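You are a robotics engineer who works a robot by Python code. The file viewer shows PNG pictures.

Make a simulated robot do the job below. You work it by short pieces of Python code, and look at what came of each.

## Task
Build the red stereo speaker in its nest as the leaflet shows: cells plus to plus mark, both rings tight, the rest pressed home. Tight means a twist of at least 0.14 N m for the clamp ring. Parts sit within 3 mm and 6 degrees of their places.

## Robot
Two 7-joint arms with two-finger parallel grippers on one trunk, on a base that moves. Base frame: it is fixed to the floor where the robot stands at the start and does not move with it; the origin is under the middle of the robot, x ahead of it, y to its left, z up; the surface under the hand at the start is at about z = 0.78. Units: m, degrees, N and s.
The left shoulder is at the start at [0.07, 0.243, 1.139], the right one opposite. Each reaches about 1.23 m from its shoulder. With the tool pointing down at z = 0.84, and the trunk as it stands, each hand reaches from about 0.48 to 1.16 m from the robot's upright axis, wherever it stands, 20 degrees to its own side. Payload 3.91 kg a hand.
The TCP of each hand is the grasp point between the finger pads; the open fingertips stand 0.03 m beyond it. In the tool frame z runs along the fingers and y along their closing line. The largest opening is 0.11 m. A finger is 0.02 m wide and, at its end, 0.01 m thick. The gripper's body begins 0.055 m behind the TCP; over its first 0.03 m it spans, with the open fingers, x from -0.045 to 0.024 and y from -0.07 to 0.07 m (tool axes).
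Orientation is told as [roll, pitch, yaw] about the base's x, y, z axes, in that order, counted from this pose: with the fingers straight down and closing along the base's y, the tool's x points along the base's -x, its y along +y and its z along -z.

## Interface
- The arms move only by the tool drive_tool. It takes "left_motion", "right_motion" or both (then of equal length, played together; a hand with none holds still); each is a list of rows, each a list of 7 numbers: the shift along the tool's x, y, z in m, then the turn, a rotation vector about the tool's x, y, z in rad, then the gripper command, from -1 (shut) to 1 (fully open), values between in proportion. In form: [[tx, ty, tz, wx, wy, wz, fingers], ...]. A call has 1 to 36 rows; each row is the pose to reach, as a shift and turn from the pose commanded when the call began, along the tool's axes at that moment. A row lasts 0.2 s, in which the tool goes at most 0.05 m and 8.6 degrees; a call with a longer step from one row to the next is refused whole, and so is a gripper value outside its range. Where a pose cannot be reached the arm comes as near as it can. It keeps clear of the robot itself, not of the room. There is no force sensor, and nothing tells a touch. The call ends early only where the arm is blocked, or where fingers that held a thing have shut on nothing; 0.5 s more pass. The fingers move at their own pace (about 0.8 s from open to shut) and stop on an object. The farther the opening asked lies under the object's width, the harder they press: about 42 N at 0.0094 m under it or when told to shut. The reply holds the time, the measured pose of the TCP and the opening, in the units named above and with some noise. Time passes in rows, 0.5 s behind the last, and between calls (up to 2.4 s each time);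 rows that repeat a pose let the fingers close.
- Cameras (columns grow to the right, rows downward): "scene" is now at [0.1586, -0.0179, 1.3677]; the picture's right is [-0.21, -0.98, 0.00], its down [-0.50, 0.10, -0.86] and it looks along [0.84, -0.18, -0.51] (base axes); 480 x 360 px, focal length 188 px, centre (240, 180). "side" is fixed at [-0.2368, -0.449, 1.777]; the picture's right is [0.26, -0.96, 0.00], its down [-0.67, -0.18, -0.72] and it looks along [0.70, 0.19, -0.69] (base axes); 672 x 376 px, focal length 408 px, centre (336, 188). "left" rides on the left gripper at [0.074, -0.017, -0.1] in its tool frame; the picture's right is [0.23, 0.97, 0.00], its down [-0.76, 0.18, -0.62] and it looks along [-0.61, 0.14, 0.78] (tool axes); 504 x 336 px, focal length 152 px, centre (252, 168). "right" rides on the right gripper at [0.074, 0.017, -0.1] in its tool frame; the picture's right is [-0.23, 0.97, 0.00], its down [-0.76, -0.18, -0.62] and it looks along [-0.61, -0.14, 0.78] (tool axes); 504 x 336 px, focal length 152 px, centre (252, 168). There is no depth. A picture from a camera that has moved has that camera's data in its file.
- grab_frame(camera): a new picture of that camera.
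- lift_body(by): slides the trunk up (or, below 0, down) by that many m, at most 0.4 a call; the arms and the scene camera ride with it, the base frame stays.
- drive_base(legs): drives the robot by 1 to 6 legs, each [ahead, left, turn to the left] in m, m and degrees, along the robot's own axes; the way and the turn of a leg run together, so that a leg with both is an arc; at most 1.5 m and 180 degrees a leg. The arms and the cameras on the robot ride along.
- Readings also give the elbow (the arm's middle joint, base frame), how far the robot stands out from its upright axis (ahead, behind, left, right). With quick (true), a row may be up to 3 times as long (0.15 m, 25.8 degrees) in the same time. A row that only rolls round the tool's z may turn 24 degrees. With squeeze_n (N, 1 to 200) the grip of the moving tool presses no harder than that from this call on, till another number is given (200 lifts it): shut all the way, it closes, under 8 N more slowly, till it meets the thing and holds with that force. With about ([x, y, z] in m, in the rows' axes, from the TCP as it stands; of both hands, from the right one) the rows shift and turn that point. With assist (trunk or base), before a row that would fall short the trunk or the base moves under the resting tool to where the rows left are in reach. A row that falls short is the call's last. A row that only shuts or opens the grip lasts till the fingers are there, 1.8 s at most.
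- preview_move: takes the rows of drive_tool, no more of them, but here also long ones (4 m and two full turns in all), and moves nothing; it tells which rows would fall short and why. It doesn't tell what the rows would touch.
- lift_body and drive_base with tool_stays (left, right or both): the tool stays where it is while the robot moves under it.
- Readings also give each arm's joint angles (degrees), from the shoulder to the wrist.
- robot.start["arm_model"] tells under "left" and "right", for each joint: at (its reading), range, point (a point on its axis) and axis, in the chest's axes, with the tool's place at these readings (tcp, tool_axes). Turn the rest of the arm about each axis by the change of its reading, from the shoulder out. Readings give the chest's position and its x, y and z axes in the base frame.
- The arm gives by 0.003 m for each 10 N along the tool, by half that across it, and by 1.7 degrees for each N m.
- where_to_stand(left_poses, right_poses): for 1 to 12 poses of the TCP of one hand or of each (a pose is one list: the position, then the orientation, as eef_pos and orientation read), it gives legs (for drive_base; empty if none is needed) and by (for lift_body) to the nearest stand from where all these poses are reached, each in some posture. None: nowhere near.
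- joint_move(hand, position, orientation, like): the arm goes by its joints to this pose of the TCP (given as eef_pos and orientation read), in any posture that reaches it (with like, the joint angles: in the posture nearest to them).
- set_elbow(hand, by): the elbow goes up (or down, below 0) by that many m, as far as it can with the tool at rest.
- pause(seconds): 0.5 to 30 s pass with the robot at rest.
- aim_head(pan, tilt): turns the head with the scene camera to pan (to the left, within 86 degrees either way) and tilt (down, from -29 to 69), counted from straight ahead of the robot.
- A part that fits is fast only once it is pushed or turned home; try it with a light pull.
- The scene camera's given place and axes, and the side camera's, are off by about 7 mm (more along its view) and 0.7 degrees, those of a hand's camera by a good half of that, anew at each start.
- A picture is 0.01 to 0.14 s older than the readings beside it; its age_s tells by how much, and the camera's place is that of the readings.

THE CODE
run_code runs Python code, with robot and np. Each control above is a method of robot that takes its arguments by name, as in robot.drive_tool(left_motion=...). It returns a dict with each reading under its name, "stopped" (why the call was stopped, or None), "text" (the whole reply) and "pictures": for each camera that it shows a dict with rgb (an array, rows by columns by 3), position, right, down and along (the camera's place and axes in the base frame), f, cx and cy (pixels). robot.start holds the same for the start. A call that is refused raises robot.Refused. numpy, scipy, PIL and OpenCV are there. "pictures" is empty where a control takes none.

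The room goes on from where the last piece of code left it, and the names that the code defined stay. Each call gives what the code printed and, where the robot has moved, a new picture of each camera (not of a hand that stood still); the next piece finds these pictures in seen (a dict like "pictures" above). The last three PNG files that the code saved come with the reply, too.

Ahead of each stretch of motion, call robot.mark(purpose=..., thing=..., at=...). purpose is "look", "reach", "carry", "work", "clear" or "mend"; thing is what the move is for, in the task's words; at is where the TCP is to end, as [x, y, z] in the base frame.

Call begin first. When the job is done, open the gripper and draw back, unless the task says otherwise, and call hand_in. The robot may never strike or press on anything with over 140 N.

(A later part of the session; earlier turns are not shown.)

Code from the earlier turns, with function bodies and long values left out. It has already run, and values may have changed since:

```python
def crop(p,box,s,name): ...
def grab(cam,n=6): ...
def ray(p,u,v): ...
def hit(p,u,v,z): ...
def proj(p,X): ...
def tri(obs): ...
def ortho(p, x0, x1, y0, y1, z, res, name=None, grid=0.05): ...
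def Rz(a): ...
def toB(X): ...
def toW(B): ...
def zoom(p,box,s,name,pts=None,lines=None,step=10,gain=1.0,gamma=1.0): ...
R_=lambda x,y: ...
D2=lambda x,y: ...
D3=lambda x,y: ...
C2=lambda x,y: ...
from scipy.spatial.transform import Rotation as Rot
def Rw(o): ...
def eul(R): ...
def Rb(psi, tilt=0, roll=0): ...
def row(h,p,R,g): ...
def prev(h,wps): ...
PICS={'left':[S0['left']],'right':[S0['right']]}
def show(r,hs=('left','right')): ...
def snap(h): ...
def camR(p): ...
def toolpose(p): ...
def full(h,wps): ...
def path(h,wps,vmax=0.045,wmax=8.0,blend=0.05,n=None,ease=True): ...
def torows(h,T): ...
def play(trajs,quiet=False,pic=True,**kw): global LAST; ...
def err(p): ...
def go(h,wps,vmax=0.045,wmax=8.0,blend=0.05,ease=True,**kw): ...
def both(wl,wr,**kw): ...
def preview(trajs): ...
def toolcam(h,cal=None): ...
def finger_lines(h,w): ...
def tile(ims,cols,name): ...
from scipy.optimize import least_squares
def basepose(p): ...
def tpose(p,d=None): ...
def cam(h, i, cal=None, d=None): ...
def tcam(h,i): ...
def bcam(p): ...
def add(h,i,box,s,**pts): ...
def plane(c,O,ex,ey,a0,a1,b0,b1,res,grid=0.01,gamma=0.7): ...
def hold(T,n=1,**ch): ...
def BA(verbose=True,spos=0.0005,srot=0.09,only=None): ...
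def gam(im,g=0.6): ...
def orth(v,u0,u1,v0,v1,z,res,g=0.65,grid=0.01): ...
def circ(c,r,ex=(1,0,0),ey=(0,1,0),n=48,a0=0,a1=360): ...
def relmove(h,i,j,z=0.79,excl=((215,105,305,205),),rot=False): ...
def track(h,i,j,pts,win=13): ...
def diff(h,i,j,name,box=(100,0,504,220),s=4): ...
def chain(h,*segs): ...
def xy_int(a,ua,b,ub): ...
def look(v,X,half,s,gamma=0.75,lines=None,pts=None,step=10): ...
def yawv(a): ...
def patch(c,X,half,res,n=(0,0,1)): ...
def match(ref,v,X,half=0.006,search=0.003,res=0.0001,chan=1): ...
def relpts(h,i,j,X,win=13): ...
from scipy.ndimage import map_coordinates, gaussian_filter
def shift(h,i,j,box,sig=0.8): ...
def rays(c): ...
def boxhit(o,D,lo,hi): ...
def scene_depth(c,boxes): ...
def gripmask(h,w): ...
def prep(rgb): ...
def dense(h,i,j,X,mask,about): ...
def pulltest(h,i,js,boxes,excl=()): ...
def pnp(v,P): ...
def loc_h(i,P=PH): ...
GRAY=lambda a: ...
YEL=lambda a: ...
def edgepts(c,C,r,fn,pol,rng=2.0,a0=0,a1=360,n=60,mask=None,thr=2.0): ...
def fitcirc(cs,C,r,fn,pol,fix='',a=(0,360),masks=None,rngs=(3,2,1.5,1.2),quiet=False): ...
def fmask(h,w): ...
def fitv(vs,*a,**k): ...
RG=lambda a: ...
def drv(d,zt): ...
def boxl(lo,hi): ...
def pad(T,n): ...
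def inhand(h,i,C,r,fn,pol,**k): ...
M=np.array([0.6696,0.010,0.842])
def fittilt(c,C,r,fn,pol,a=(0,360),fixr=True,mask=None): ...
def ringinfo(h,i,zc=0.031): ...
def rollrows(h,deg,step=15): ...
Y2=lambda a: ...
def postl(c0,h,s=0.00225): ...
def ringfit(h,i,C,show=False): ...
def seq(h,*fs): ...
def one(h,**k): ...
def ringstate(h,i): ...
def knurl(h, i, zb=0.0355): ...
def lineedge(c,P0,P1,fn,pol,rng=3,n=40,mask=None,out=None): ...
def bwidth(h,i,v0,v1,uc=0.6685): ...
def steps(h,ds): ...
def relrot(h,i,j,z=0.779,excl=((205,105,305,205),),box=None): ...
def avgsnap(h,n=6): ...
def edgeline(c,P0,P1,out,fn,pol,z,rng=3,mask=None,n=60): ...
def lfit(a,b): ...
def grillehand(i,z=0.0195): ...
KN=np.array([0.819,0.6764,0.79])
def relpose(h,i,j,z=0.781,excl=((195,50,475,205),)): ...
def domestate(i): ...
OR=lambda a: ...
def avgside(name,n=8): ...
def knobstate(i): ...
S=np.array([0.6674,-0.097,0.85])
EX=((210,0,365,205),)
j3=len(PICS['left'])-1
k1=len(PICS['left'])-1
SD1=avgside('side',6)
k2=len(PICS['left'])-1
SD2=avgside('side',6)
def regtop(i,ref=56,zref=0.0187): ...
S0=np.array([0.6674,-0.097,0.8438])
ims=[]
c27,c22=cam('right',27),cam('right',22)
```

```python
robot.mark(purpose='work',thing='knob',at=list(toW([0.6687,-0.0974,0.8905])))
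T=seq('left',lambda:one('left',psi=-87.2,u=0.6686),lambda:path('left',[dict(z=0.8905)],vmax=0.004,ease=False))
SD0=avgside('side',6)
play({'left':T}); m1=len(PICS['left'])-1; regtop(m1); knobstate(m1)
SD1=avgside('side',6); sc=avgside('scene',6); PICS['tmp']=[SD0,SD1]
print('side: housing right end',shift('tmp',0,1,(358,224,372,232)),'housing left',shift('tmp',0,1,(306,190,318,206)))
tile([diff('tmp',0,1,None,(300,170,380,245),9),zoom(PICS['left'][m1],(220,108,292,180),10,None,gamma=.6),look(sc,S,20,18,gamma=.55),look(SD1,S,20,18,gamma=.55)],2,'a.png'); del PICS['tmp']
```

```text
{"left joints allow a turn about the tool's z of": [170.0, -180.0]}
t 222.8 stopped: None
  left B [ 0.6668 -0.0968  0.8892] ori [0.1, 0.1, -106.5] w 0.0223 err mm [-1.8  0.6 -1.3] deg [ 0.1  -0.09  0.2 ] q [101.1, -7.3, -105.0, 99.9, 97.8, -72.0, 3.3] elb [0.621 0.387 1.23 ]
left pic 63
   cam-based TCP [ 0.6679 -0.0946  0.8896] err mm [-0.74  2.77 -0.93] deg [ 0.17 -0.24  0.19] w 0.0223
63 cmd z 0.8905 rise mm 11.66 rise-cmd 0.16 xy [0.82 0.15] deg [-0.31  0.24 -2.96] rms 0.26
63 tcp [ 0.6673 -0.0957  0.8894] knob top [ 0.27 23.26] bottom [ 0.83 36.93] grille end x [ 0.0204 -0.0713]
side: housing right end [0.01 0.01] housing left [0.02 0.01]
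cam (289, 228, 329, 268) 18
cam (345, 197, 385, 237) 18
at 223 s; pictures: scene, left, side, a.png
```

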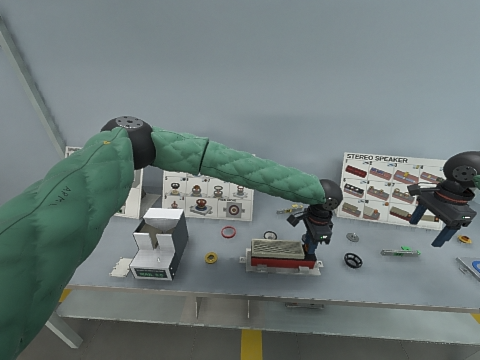

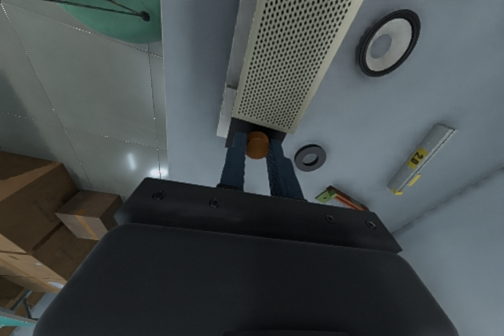

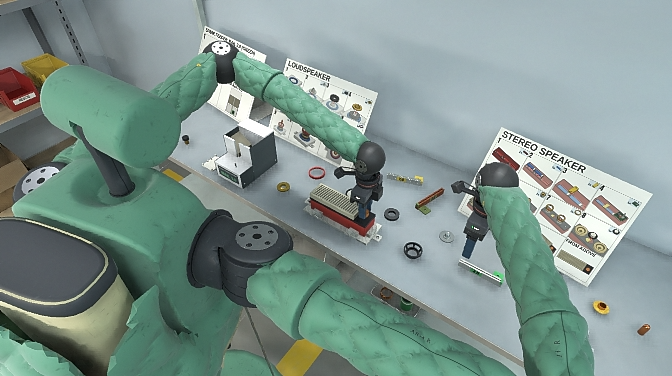

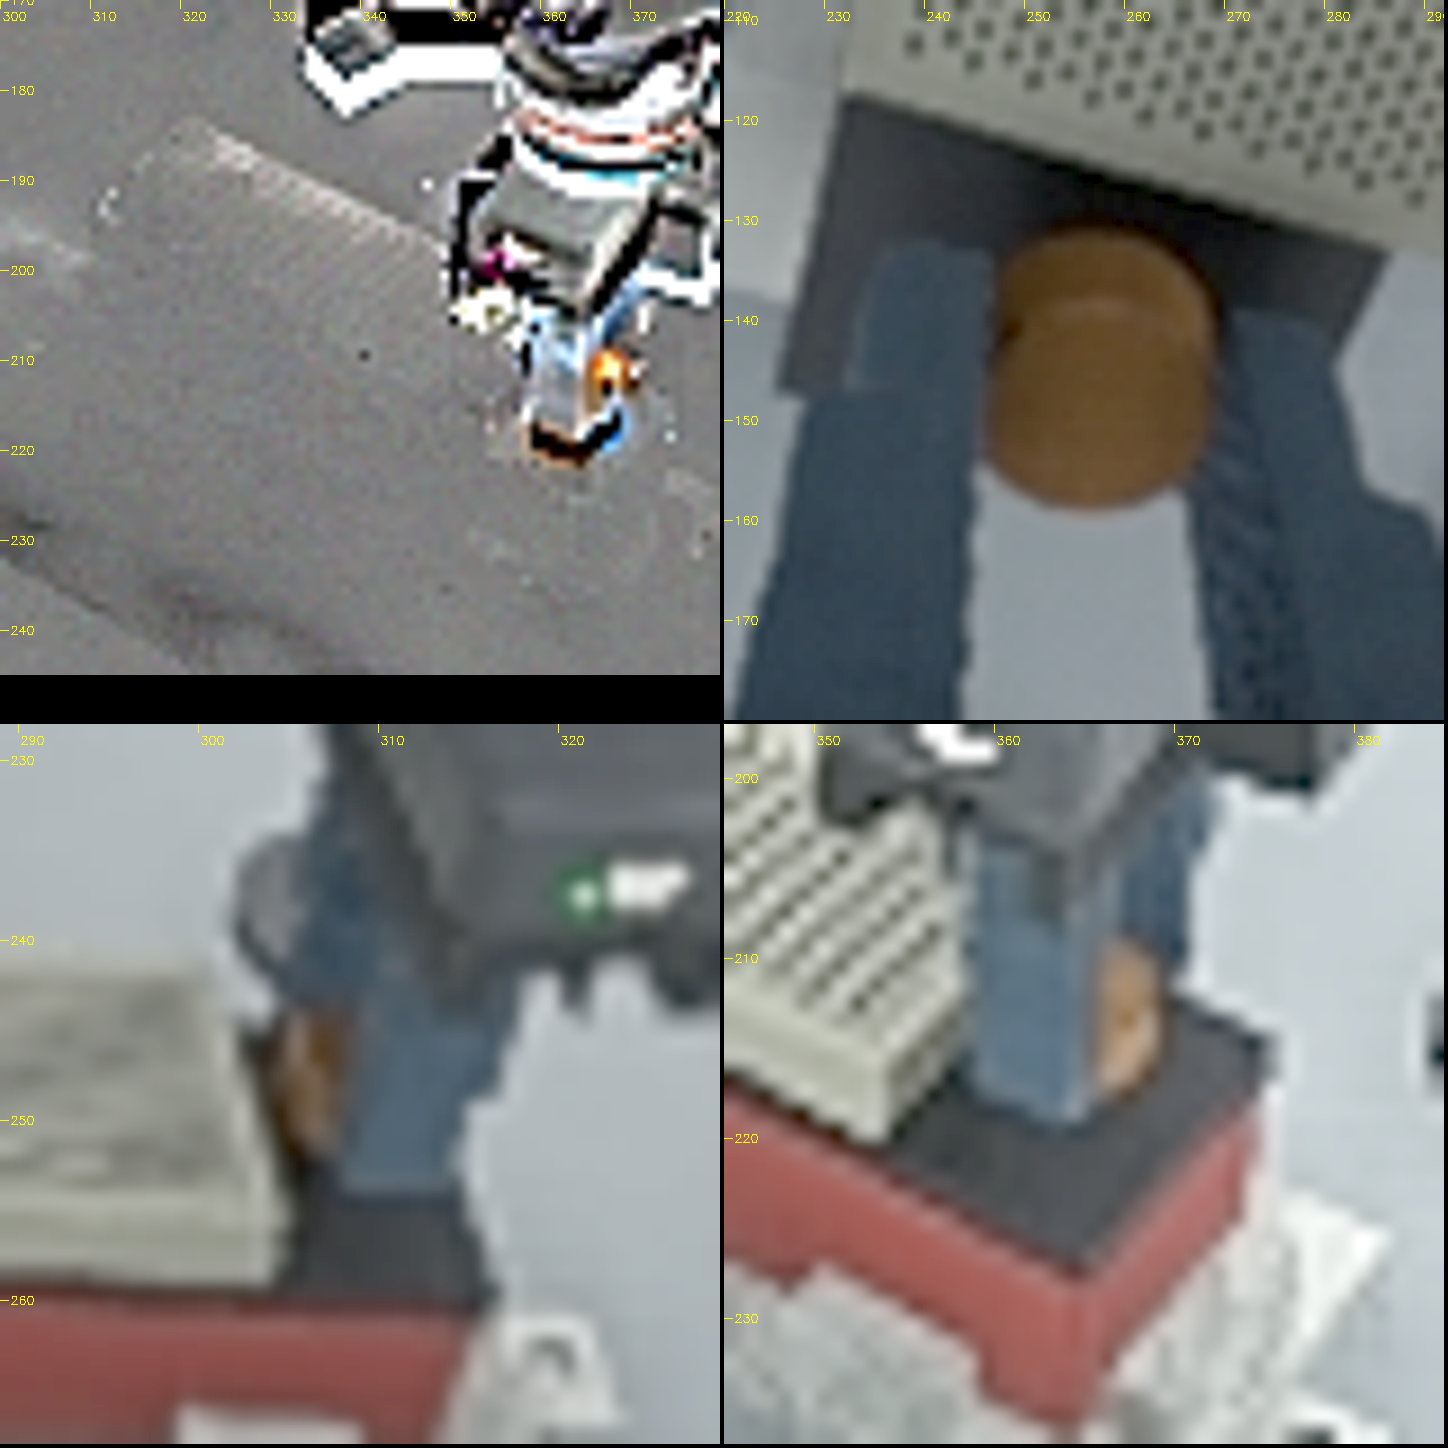

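```python
robot.mark(purpose='work',thing='knob',at=list(toW([0.6709,-0.0974,0.8905])))
go('left',[dict(du=0.0023)],vmax=0.0012,ease=False); m2=len(PICS['left'])-1; regtop(m2); knobstate(m2); relpose('left',m1,m2,z=0.79,excl=EX)
SD2=avgside('side',6); PICS['tmp']=[SD1,SD2]
print('side: housing right end',shift('tmp',0,1,(358,224,372,232)),'housing left',shift('tmp',0,1,(306,190,318,206)))
tile([diff('tmp',0,1,None,(300,170,380,245),9),zoom(PICS['left'][m2],(220,108,292,180),10,None,gamma=.6)],2,'a.png'); del PICS['tmp']
```

```text
{"left joints allow a turn about the tool's z of": [170.0, -180.0]}
t 223.5 stopped: None
  left B [ 0.6692 -0.0954  0.8892] ori [0.0, 0.1, -106.5] w 0.0223 err mm [-1.7  2.  -1.3] deg [0.1  0.01 0.2 ] q [101.0, -7.3, -104.9, 99.6, 98.0, -72.1, 3.0] elb [0.624 0.388 1.234]
left pic 64
   cam-based TCP [ 0.6691 -0.0968  0.8899] err mm [-1.77  0.56 -0.65] deg [ 0.3 -0.1  0.2] w 0.0223
64 cmd z 0.8905 rise mm 11.4 rise-cmd -0.1 xy [0.21 1.81] deg [-0.1   0.24 -2.93] rms 0.26
64 tcp [ 0.6691 -0.0962  0.8896] knob top [ 0.28 23.33] bottom [ 0.93 36.91] grille end x [ 0.0209 -0.0696]
   seen move mm [ 1.79 -0.39 -0.47] deg [-0.07  0.08 -0.03] n 168 res 0.2
side: housing right end [-0. -0.] housing left [ 0.01 -0.  ]
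at 224 s; pictures: scene, side, a.png
```

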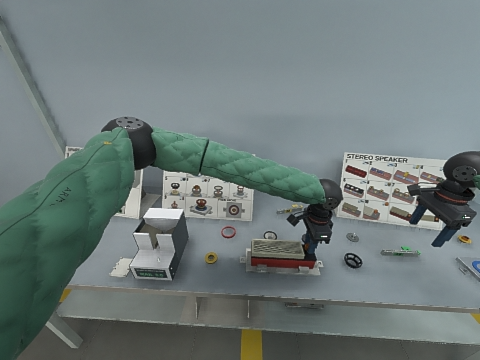

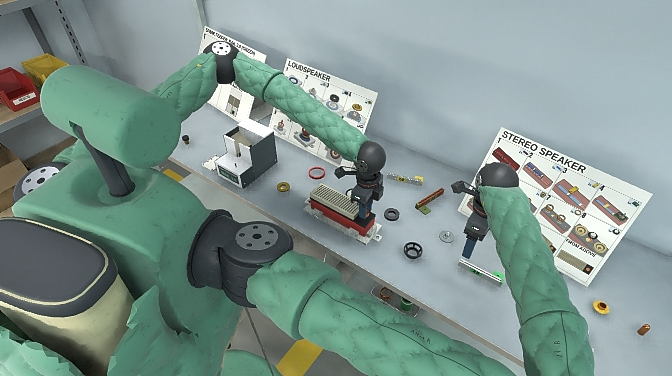

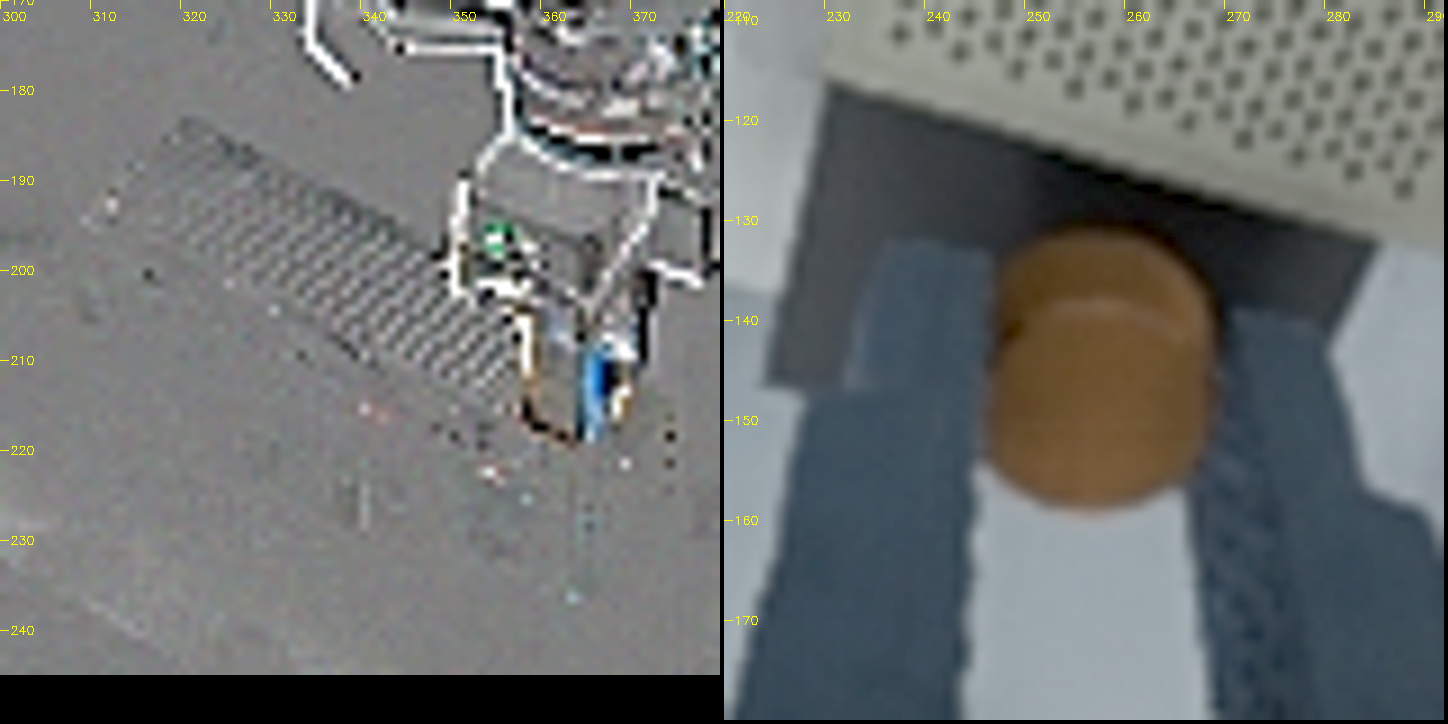

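```python
robot.mark(purpose='work',thing='knob',at=list(toW([0.6716,-0.0974,0.8905])))
go('left',[dict(du=0.0007)],vmax=0.0012,ease=False); m3=len(PICS['left'])-1; regtop(m3); knobstate(m3); relpose('left',m2,m3,z=0.79,excl=EX)
SD3=avgside('side',6); PICS['tmp']=[SD2,SD3]
print('side: housing right end',shift('tmp',0,1,(358,224,372,232)),'housing left',shift('tmp',0,1,(306,190,318,206)))
print('knob in hand',shift('left',m1,m3,(247,128,268,162)))
tile([diff('tmp',0,1,None,(300,170,380,245),9),diff('left',m2,m3,None,(200,60,350,180),5.6)],2,'a.png'); del PICS['tmp']
```

```text
{"left joints allow a turn about the tool's z of": [170.0, -180.0]}
t 223.8 stopped: None
  left B [ 0.6694 -0.0953  0.8893] ori [0.0, 0.1, -106.5] w 0.0223 err mm [-2.2  2.1 -1.2] deg [0.1  0.01 0.2 ] q [101.0, -7.3, -104.9, 99.6, 98.0, -72.1, 2.9] elb [0.624 0.388 1.234]
left pic 65
   cam-based TCP [ 0.6694 -0.0967  0.8899] err mm [-2.24  0.67 -0.56] deg [ 0.29 -0.03  0.18] w 0.0223
65 cmd z 0.8905 rise mm 11.38 rise-cmd -0.12 xy [0.29 1.88] deg [-0.1   0.23 -2.91] rms 0.26
65 tcp [ 0.6694 -0.0961  0.8897] knob top [ 0.25 23.32] bottom [ 0.85 36.74] grille end x [ 0.0207 -0.0666]
   seen move mm [ 0.1  0.1 -0. ] deg [-0.02  0.03 -0.01] n 156 res 0.08
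side: housing right end [-0.01  0.  ] housing left [0.   0.01]
knob in hand [ 0. -0.]
at 224 s; pictures: scene, side, a.png
```

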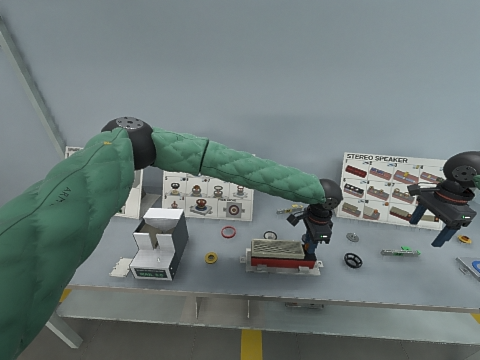

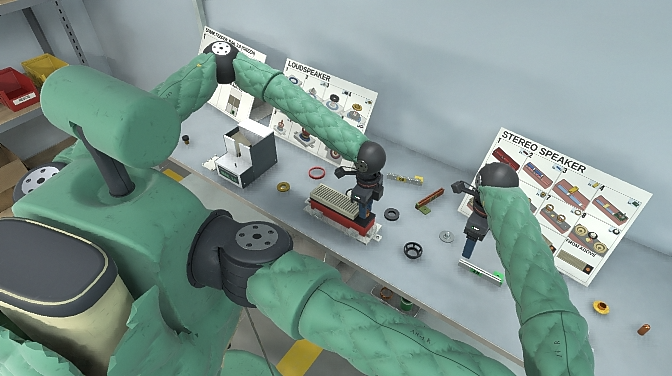

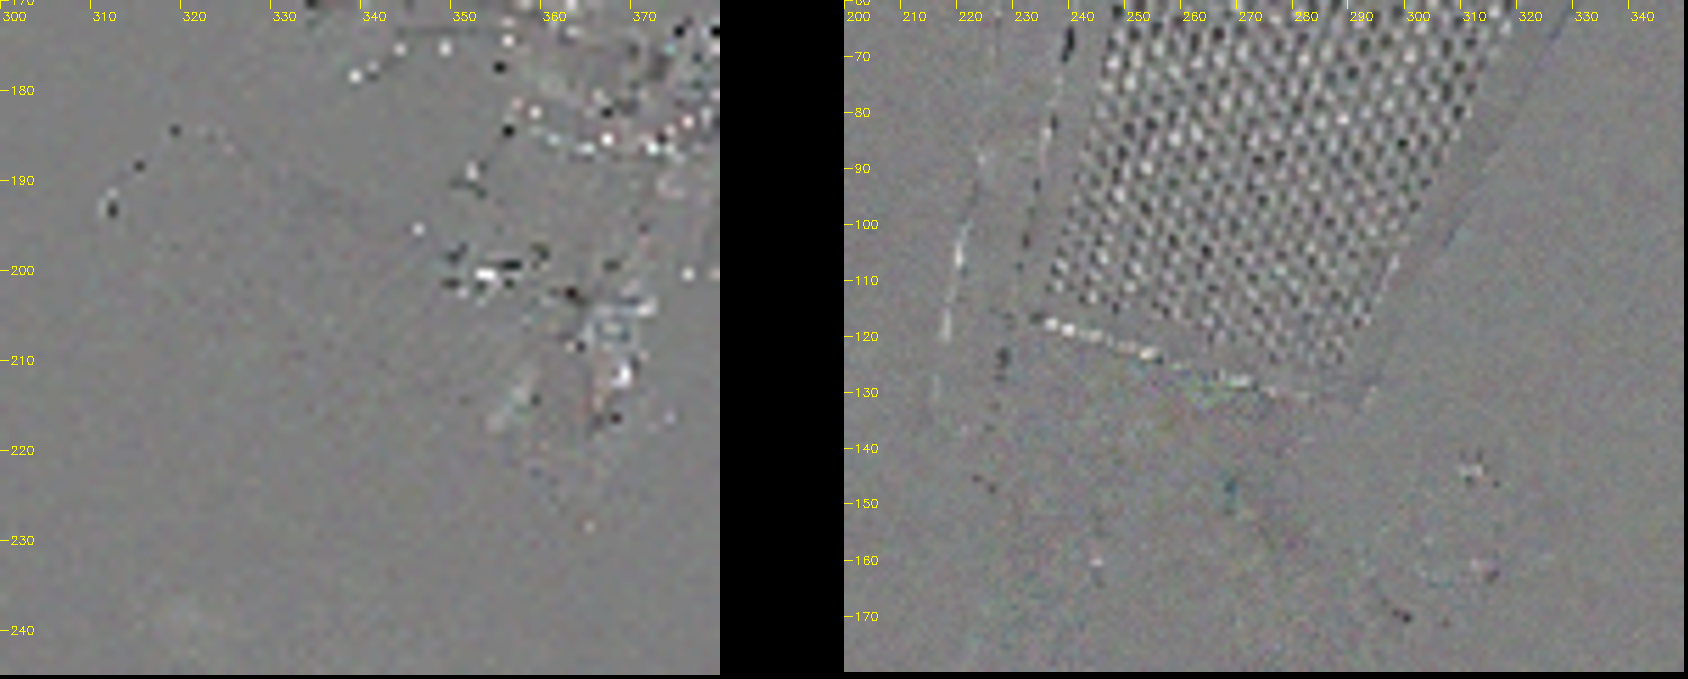

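```python
for v,top in ((('left',41),(414.8,150.6)),(('left',43),(430.8,129.7)),(('left',31),(103.9,164.3)),(('right',33),(199.6,160.0))):
    c=cam(*v)
    # baffle end and long edges near the shaft give its axis
    Xe=edgeline(c,[0.645,-0.1180],[0.69,-0.1190],[0,-1],GRAY,1,0.8438,4); ve=np.median(Xe[:,1])
    sg=-1 if c['position'][0]>0.67 else 1
    Xl=edgeline(c,[0.6677+sg*.03,-0.085],[0.6672+sg*.03,-0.114],[sg,0],GRAY,1,0.8438,4); uc=np.median(Xl[:,0])-sg*0.0299
    ax=np.array([uc,ve+0.0213]); d=ray(c,*top); t=((ax-c['position'][:2])@d[:2])/(d[:2]@d[:2]); P=c['position']+t*d
    print(v,'axis',ax.round(4),'shaft above baffle mm',((P[2]-0.8438)*1000).round(1),'miss',((P[:2]-ax)*1000).round(1))
for i in (26,27,19):
    c=cam('left',i); az=np.degrees(np.arctan2(*(KN[:2]-c['position'][:2])[::-1]))
    t=fitv([('left',i)],[0.818,0.676,0.7915],0.012,lambda a:a[...,2],1,fix='zr',a=(az-80,az+80),rngs=(4,3,2,1.2),quiet=True)
    b=fitv([('left',i)],[*t[:2],0.7795],0.012,GRAY,1,fix='uvr',a=(az+130,az+230),rngs=(4,3,2,1.2),quiet=True)
    print('knob height',((t[2]-b[2])*1000).round(1))
```

```text
('left', 41) axis [ 0.6665 -0.0945] shaft above baffle mm 9.7 miss [-0.1  0. ]
('left', 43) axis [ 0.6663 -0.0959] shaft above baffle mm 9.5 miss [-0.4  0.2]
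('left', 31) axis [ 0.6683 -0.0951] shaft above baffle mm 10.7 miss [0.1 0. ]
('right', 33) axis [ 0.6673 -0.0971] shaft above baffle mm 11.2 miss [-0. -0.]
knob height 11.6
knob height 12.4
knob height 11.9
at 224 s; pictures: none, as the robot has not moved
```

```python
robot.mark(purpose='work',thing='knob',at=list(toW([0.6718,-0.0974,0.8965])))
T=seq('left',lambda:one('left',u=0.6690),lambda:one('left',z=0.8935),lambda:one('left',z=0.8965),lambda:one('left',u=0.6705),lambda:one('left',u=0.6720))
play({'left':T}); m4=len(PICS['left'])-1; regtop(m4); knobstate(m4); relpose('left',m3,m4,z=0.79,excl=EX)
SD4=avgside('side',6); sc=avgside('scene',6); PICS['tmp']=[SD3,SD4]
print('side: housing right end',shift('tmp',0,1,(358,224,372,232)),'housing left',shift('tmp',0,1,(306,190,318,206)))
print('knob in hand',shift('left',m3,m4,(247,128,268,162)))
tile([diff('tmp',0,1,None,(300,170,380,245),9),zoom(PICS['left'][m4],(220,108,292,180),10,None,gamma=.6),look(sc,S,20,18,gamma=.55),look(SD4,S,20,18,gamma=.55)],2,'a.png'); del PICS['tmp']
```

```text
{"left joints allow a turn about the tool's z of": [170.0, -180.0]}
t 225.1 stopped: None
  left B [ 0.6697 -0.0971  0.8952] ori [-0.3, 0.1, -106.3] w 0.0223 err mm [-2.3  0.3 -1.3] deg [0.08 0.3  0.4 ] q [101.1, -7.2, -104.3, 99.5, 98.6, -72.7, 2.6] elb [0.622 0.39  1.235]
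left pic 66
   cam-based TCP [ 0.6701 -0.0971  0.8963] err mm [-1.86  0.26 -0.18] deg [0.23 0.23 0.22] w 0.0223
66 cmd z 0.8965 rise mm 17.84 rise-cmd 0.34 xy [0.3  1.71] deg [-0.36  0.24 -2.94] rms 0.28
66 tcp [ 0.67   -0.0972  0.8958] knob top [ 0.41 23.3 ] bottom [ 0.68 36.44] grille end x [ 0.0208 -0.0694]
   seen move mm [ 0.56 -0.16  6.46] deg [0.07 0.22 0.  ] n 175 res 0.27
side: housing right end [ 0.17 -0.2 ] housing left [ 0.03 -0.13]
knob in hand [-0.01 -0.08]
cam (289, 228, 329, 268) 18
cam (345, 197, 385, 237) 18
at 225 s; pictures: scene, left, side, a.png
```

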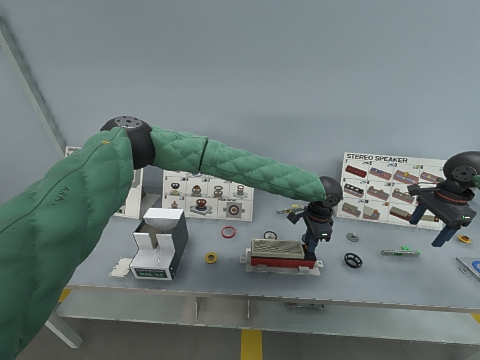

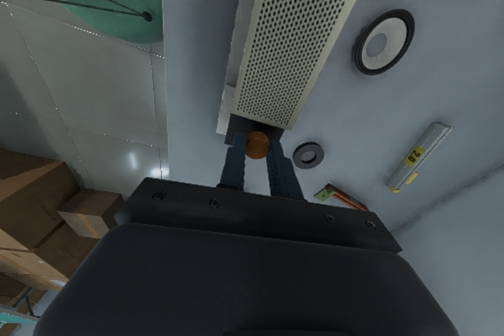

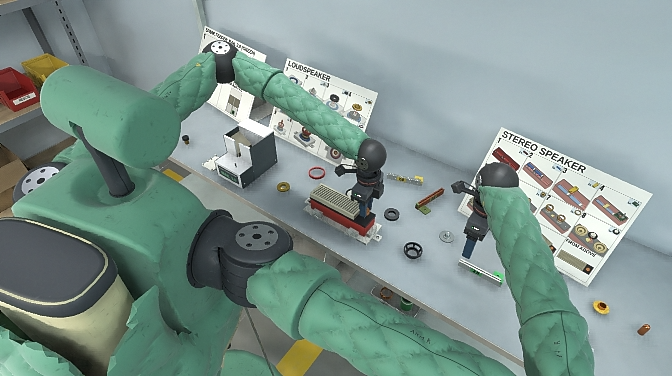

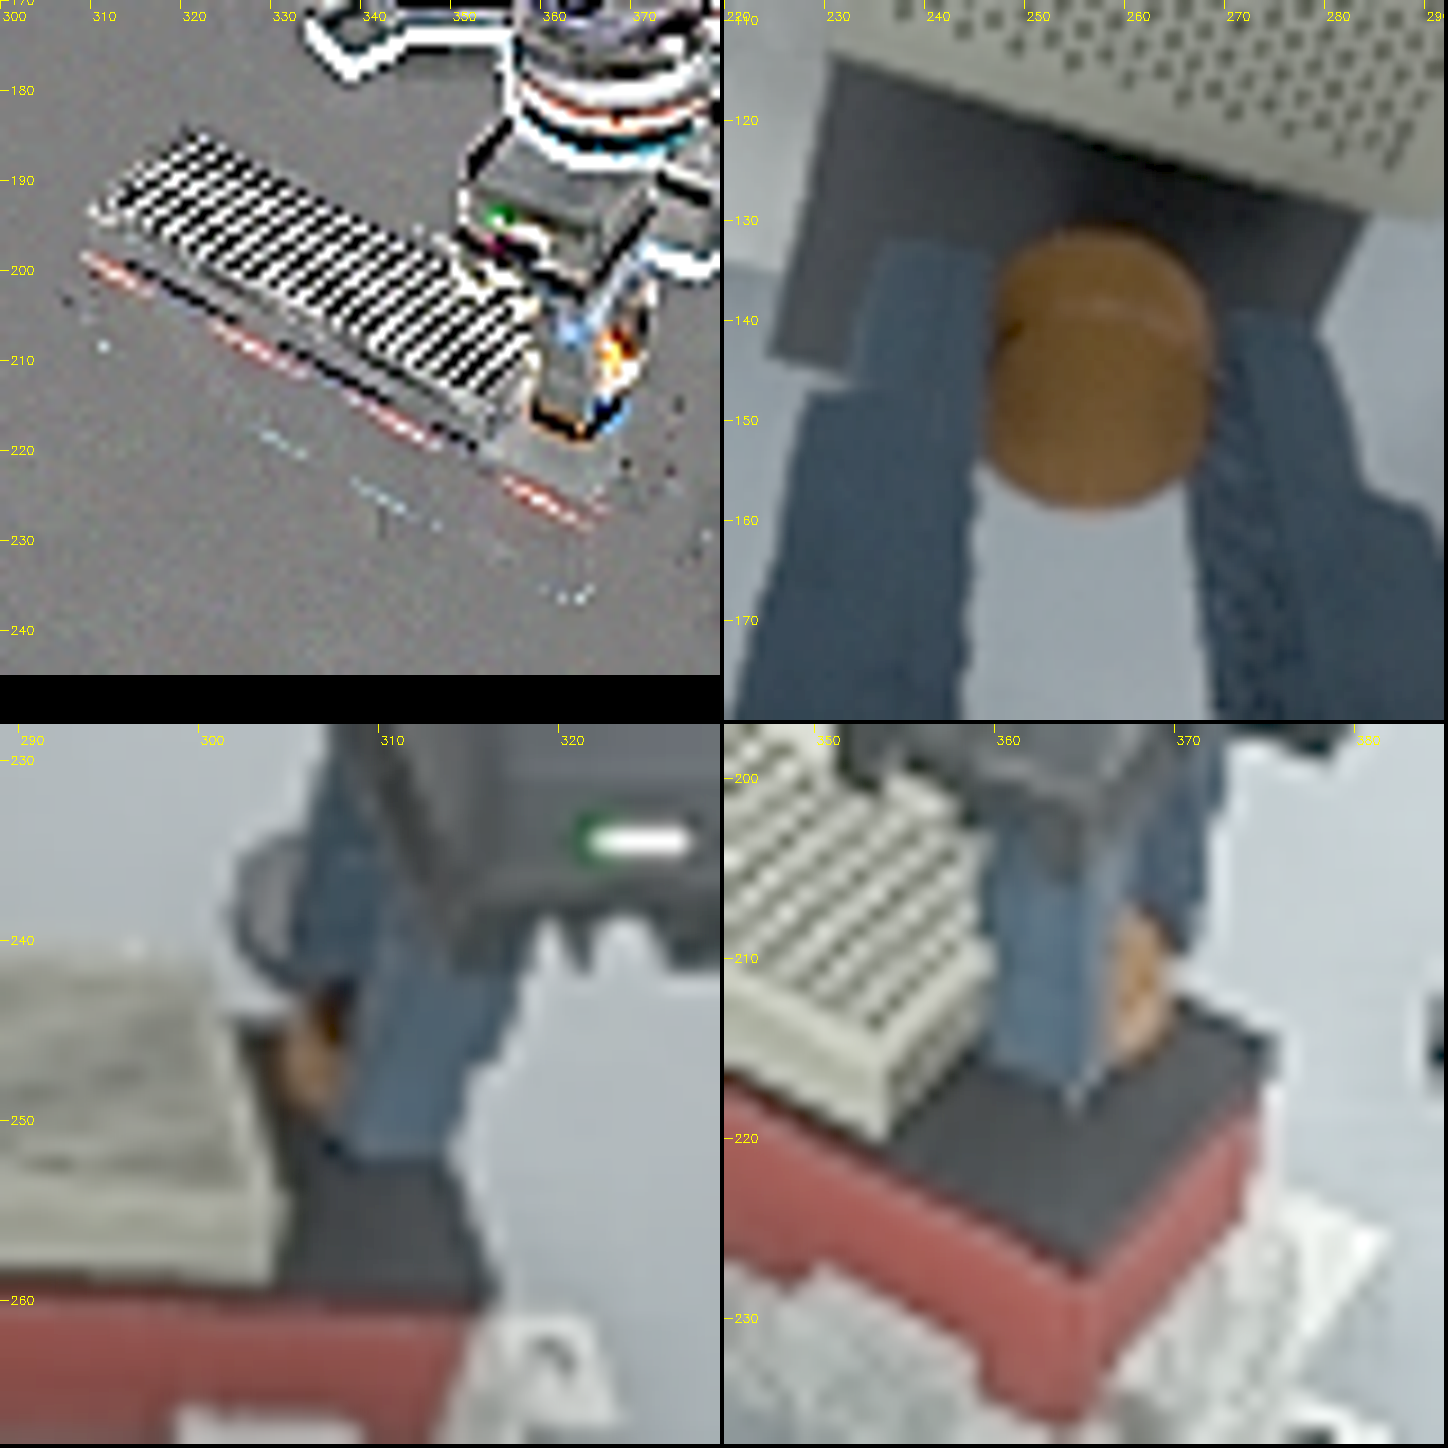

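```python
robot.mark(purpose='work',thing='knob',at=list(toW([0.6686,-0.0974,0.8785])))
T=seq('left',lambda:one('left',u=0.6686),lambda:path('left',[dict(z=0.8785)],vmax=0.003,ease=False))
play({'left':T}); m5=len(PICS['left'])-1; regtop(m5); knobstate(m5); regtop(61); knobstate(61)
print('knob in hand',shift('left',61,m5,(247,133,268,162)))
tile([zoom(PICS['left'][k],(220,108,292,180),10,None,gamma=.6) for k in (61,m5)],2,'a.png')
```

```text
{"left joints allow a turn about the tool's z of": [170.0, -180.0]}
t 226.7 stopped: None
  left B [ 0.6671 -0.0972  0.8774] ori [0.1, -0.1, -106.3] w 0.0223 err mm [-1.5  0.2 -1.1] deg [-0.09 -0.11  0.4 ] q [100.1, -7.4, -105.3, 99.7, 96.9, -71.7, 3.4] elb [0.624 0.387 1.223]
left pic 67
   cam-based TCP [ 0.6672 -0.0977  0.8778] err mm [-1.35 -0.34 -0.73] deg [ 0.06 -0.13  0.29] w 0.0223
67 cmd z 0.8785 rise mm 0.48 rise-cmd 0.98 xy [0.24 0.4 ] deg [-0.24 -0.03 -2.97] rms 0.24
67 tcp [ 0.6672 -0.0975  0.8776] knob top [ 1.03 22.44] bottom [ 0.41 36.58] grille end x [ 0.0213 -0.0644]
61 cmd z 0.879 rise mm 0.34 rise-cmd 0.34 xy [0.23 0.82] deg [ 0.21  0.15 -2.75] rms 0.23
61 tcp [ 0.6679 -0.0969  0.8784] knob top [ 0.94 22.29] bottom [ 0.46 36.44] grille end x [ 0.0209 -0.0672]
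knob in hand [ 0.12 -0.08]
at 227 s; pictures: scene, left, side, a.png
```

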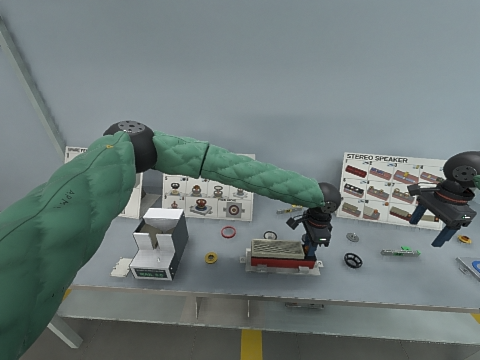

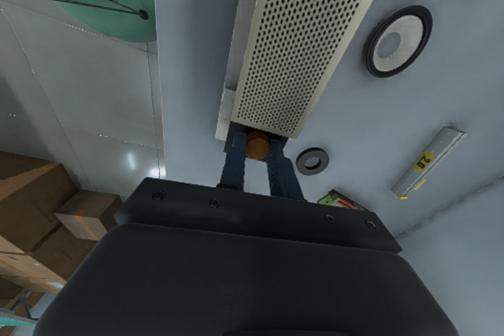

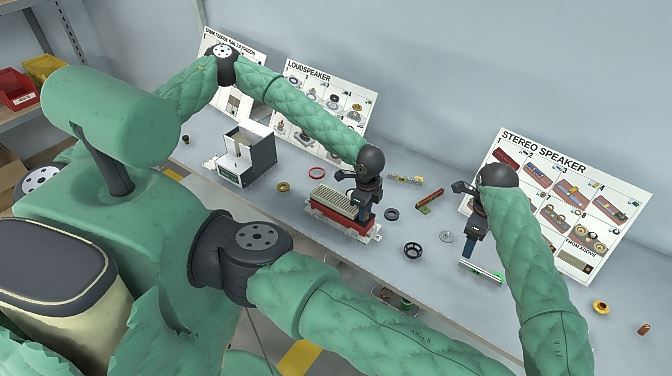

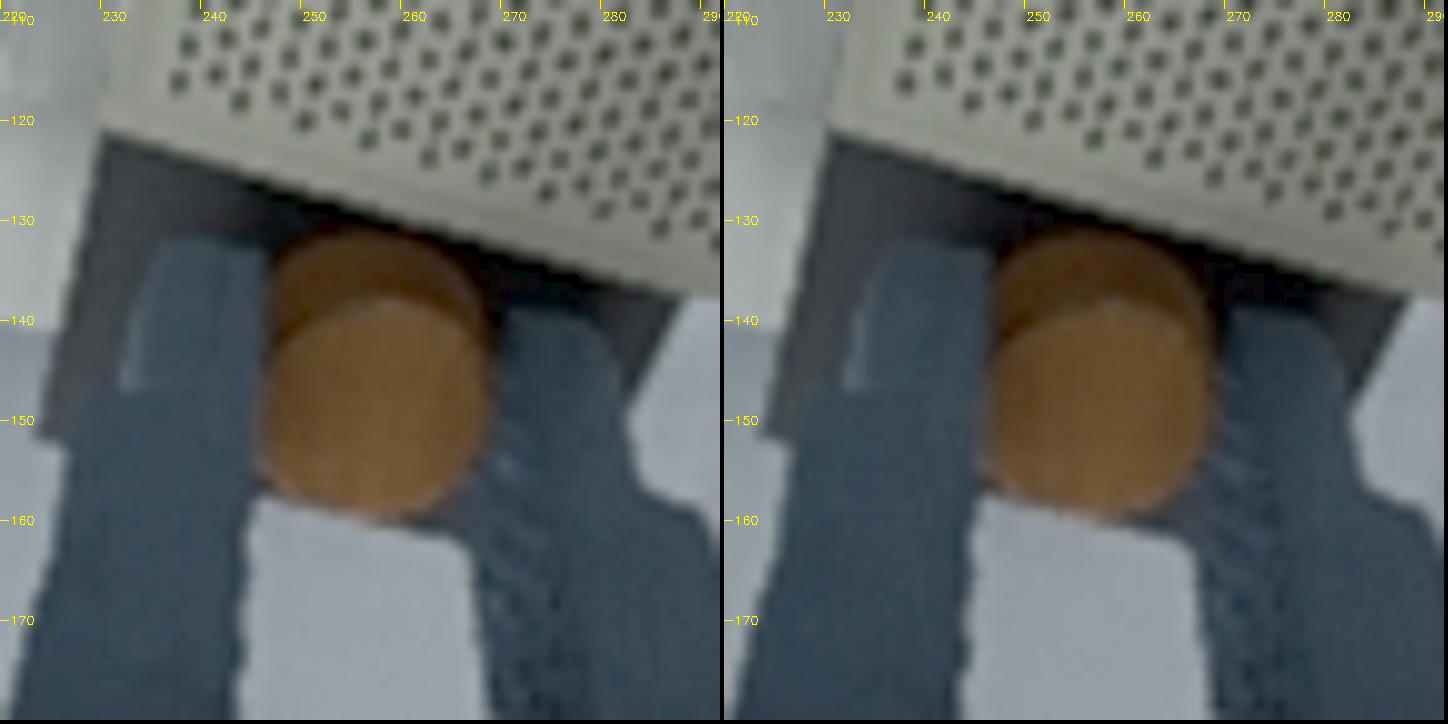

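```python
robot.mark(purpose='work',thing='knob',at=list(toW([0.6688,-0.0974,0.8782])))
T=seq('left',lambda:one('left',psi=-88.8,u=0.6688),lambda:path('left',[dict(z=0.8705)],vmax=0.004,ease=False))
play({'left':T}); m6=len(PICS['left'])-1; regtop(m6); knobstate(m6)
robot.mark(purpose='clear',thing='knob',at=list(toW([0.6688,-0.0974,0.878])))
play({'left':seq('left',lambda:one('left',z=0.878),lambda:one('left',w=0.045))}); m7=len(PICS['left'])-1; regtop(m7); knobstate(m7); regtop(60); knobstate(60)
for i in (60,m7): fittilt(cam('left',i),[0.668,-0.0973,0.8555],0.012,GRAY,-1)
tile([zoom(PICS['left'][k],(220,108,292,180),10,None,gamma=.6) for k in (60,m7)],2,'a.png')
```

```text
{"left joints allow a turn about the tool's z of": [170.0, -180.0]}
t 227.8 stopped: None
  left B [ 0.6672 -0.0976  0.8771] ori [0.0, 0.0, -108.5] w 0.0223 err mm [-1.6 -0.2  6.6] deg [ 0.   0.  -0.2] q [100.3, -7.6, -105.6, 99.3, 97.4, -71.5, 1.0] elb [0.62  0.383 1.222]
left pic 68
   cam-based TCP [ 0.6676 -0.0959  0.8774] err mm [-1.21  1.46  6.94] deg [ 0.15 -0.09 -0.13] w 0.0223
68 cmd z 0.8705 rise mm 0.22 rise-cmd 8.72 xy [-0.08  0.47] deg [-0.11  0.1  -0.94] rms 0.21
68 tcp [ 0.6674 -0.0968  0.8773] knob top [ 1.25 22.68] bottom [ 0.69 36.63] grille end x [ 0.0217 -0.0348]
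{"left joints allow a turn about the tool's z of": [170.0, -180.0]}
t 228.7 stopped: None
  left B [ 0.668  -0.0969  0.8766] ori [0.0, 0.0, -108.5] w 0.0447 err mm [-0.8  0.5 -1.4] deg [ 0.   0.  -0.2] q [100.3, -7.5, -105.6, 99.6, 97.3, -71.5, 1.2] elb [0.625 0.383 1.224]
left pic 69
   cam-based TCP [ 0.667  -0.0972  0.8769] err mm [-1.75  0.22 -1.12] deg [ 0.16  0.05 -0.2 ] w 0.0447
69 cmd z 0.878 rise mm -1.3 rise-cmd -0.3 xy [0.08 0.48] deg [ 0.    0.18 -0.91] rms 0.21
69 tcp [ 0.6675 -0.0971  0.8768] knob top [ 0.84 20.6 ] bottom [ 0.76 34.38] grille end x [ 0.0211 -0.0349]
60 cmd z 0.878 rise mm -1.26 rise-cmd -0.26 xy [-0.02 -0.29] deg [ 0.1   0.   -2.75] rms 0.23
60 tcp [ 0.6669 -0.0973  0.8769] knob top [ 1.8  21.41] bottom [ 1.41 35.17] grille end x [ 0.0212 -0.0678]
centre [ 0.6676 -0.0966  0.8576] normal tilt deg [-2.6 -0.8] res 0.14
centre [ 0.6681 -0.0976  0.8577] normal tilt deg [ 3.1 -5.1] res 0.23
at 229 s; pictures: scene, left, side, a.png
```

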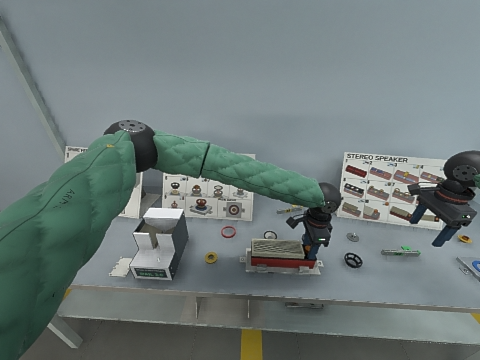

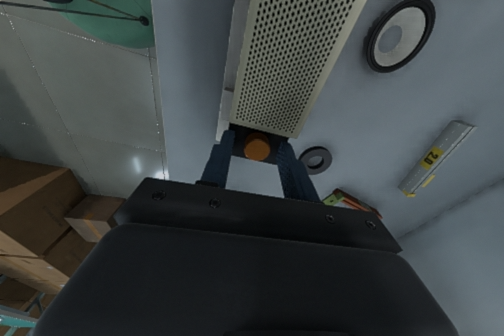

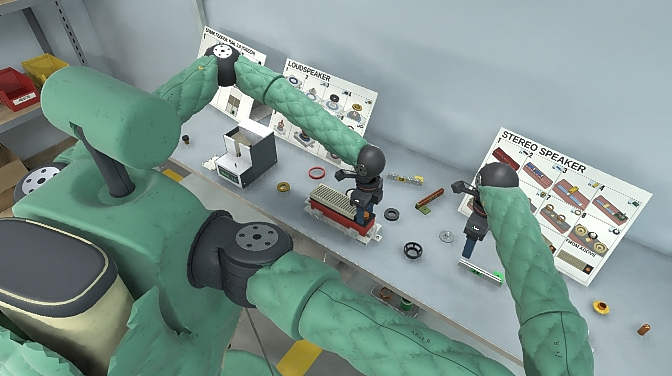

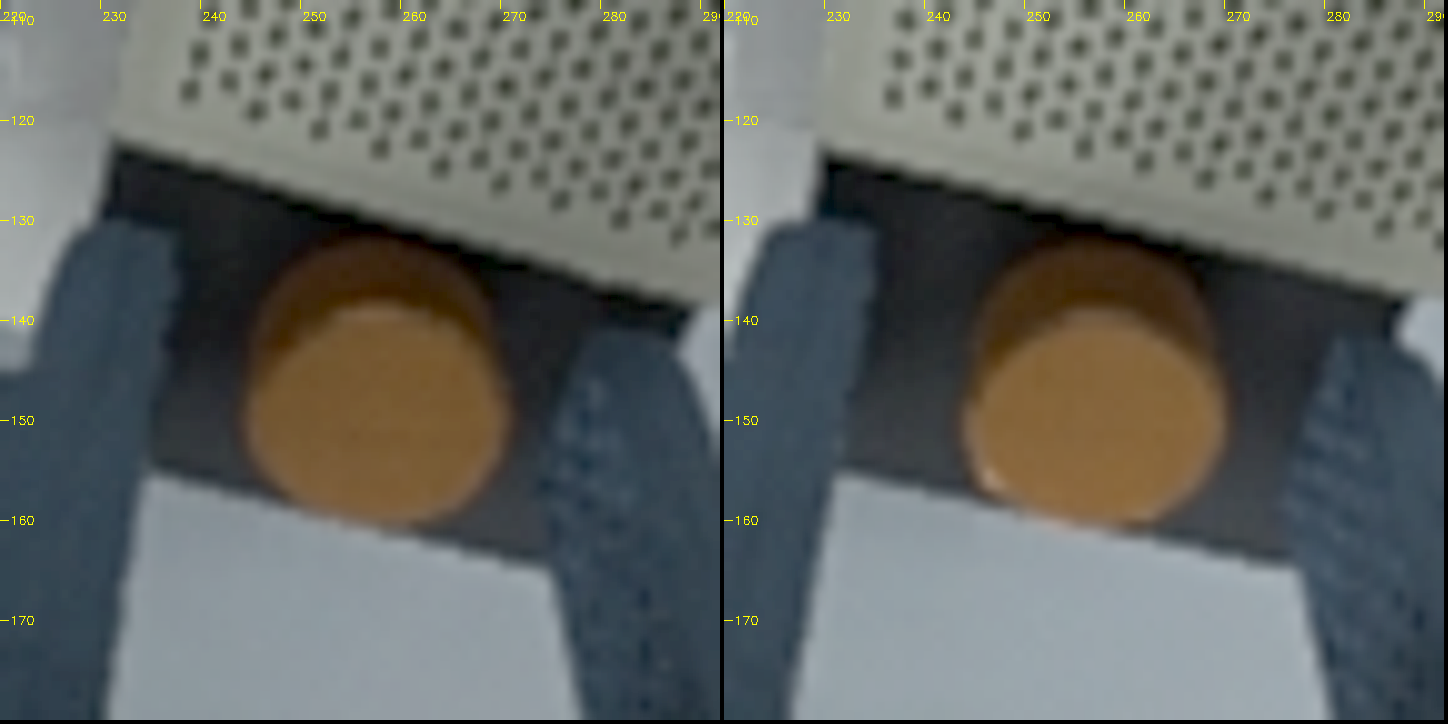

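```python
robot.mark(purpose='clear',thing='stereo speaker',at=list(toW([0.65,0.20,1.05])))
go('left',[dict(z=0.95),dict(u=0.65,v=0.20,z=1.05,w=0.08)],vmax=0.04)
sc=avgside('scene',6); sd=avgside('side',6)
tile([look(sc,M+[0,-.02,0],45,9,gamma=.8),look(sd,M+[0,-.02,0],45,9,gamma=.8)],2,'a.png')
s0=robot.start['pictures']['side']
tile([zoom(s0,(140,60,672,376),2.3,None,step=40),zoom(sd,(140,60,672,376),2.3,None,step=40)],1,'b.png')
zoom(sc,(0,140,480,310),3.2,'c.png',step=40);
```

```text
{"left joints allow a turn about the tool's z of": [160.0, -230.0]}
t 231.6 stopped: None
  left B [0.6494 0.2015 1.0497] ori [0.1, 0.1, -108.5] w 0.0784 err mm [-0.6  1.5 -0.3] deg [ 0.1 -0.1 -0.2] q [111.0, 26.6, -99.6, 120.6, 105.9, -80.7, -12.3] elb [0.49  0.675 1.308]
left pic 70
   cam-based TCP [0.6492 0.2011 1.0488] err mm [-0.78  1.09 -1.23] deg [ 0.26 -0.03 -0.23] w 0.0784
cam (238, 203, 328, 293) 9
cam (297, 161, 387, 251) 9
at 232 s; pictures: scene, left, side, a.png, b.png, c.png
```

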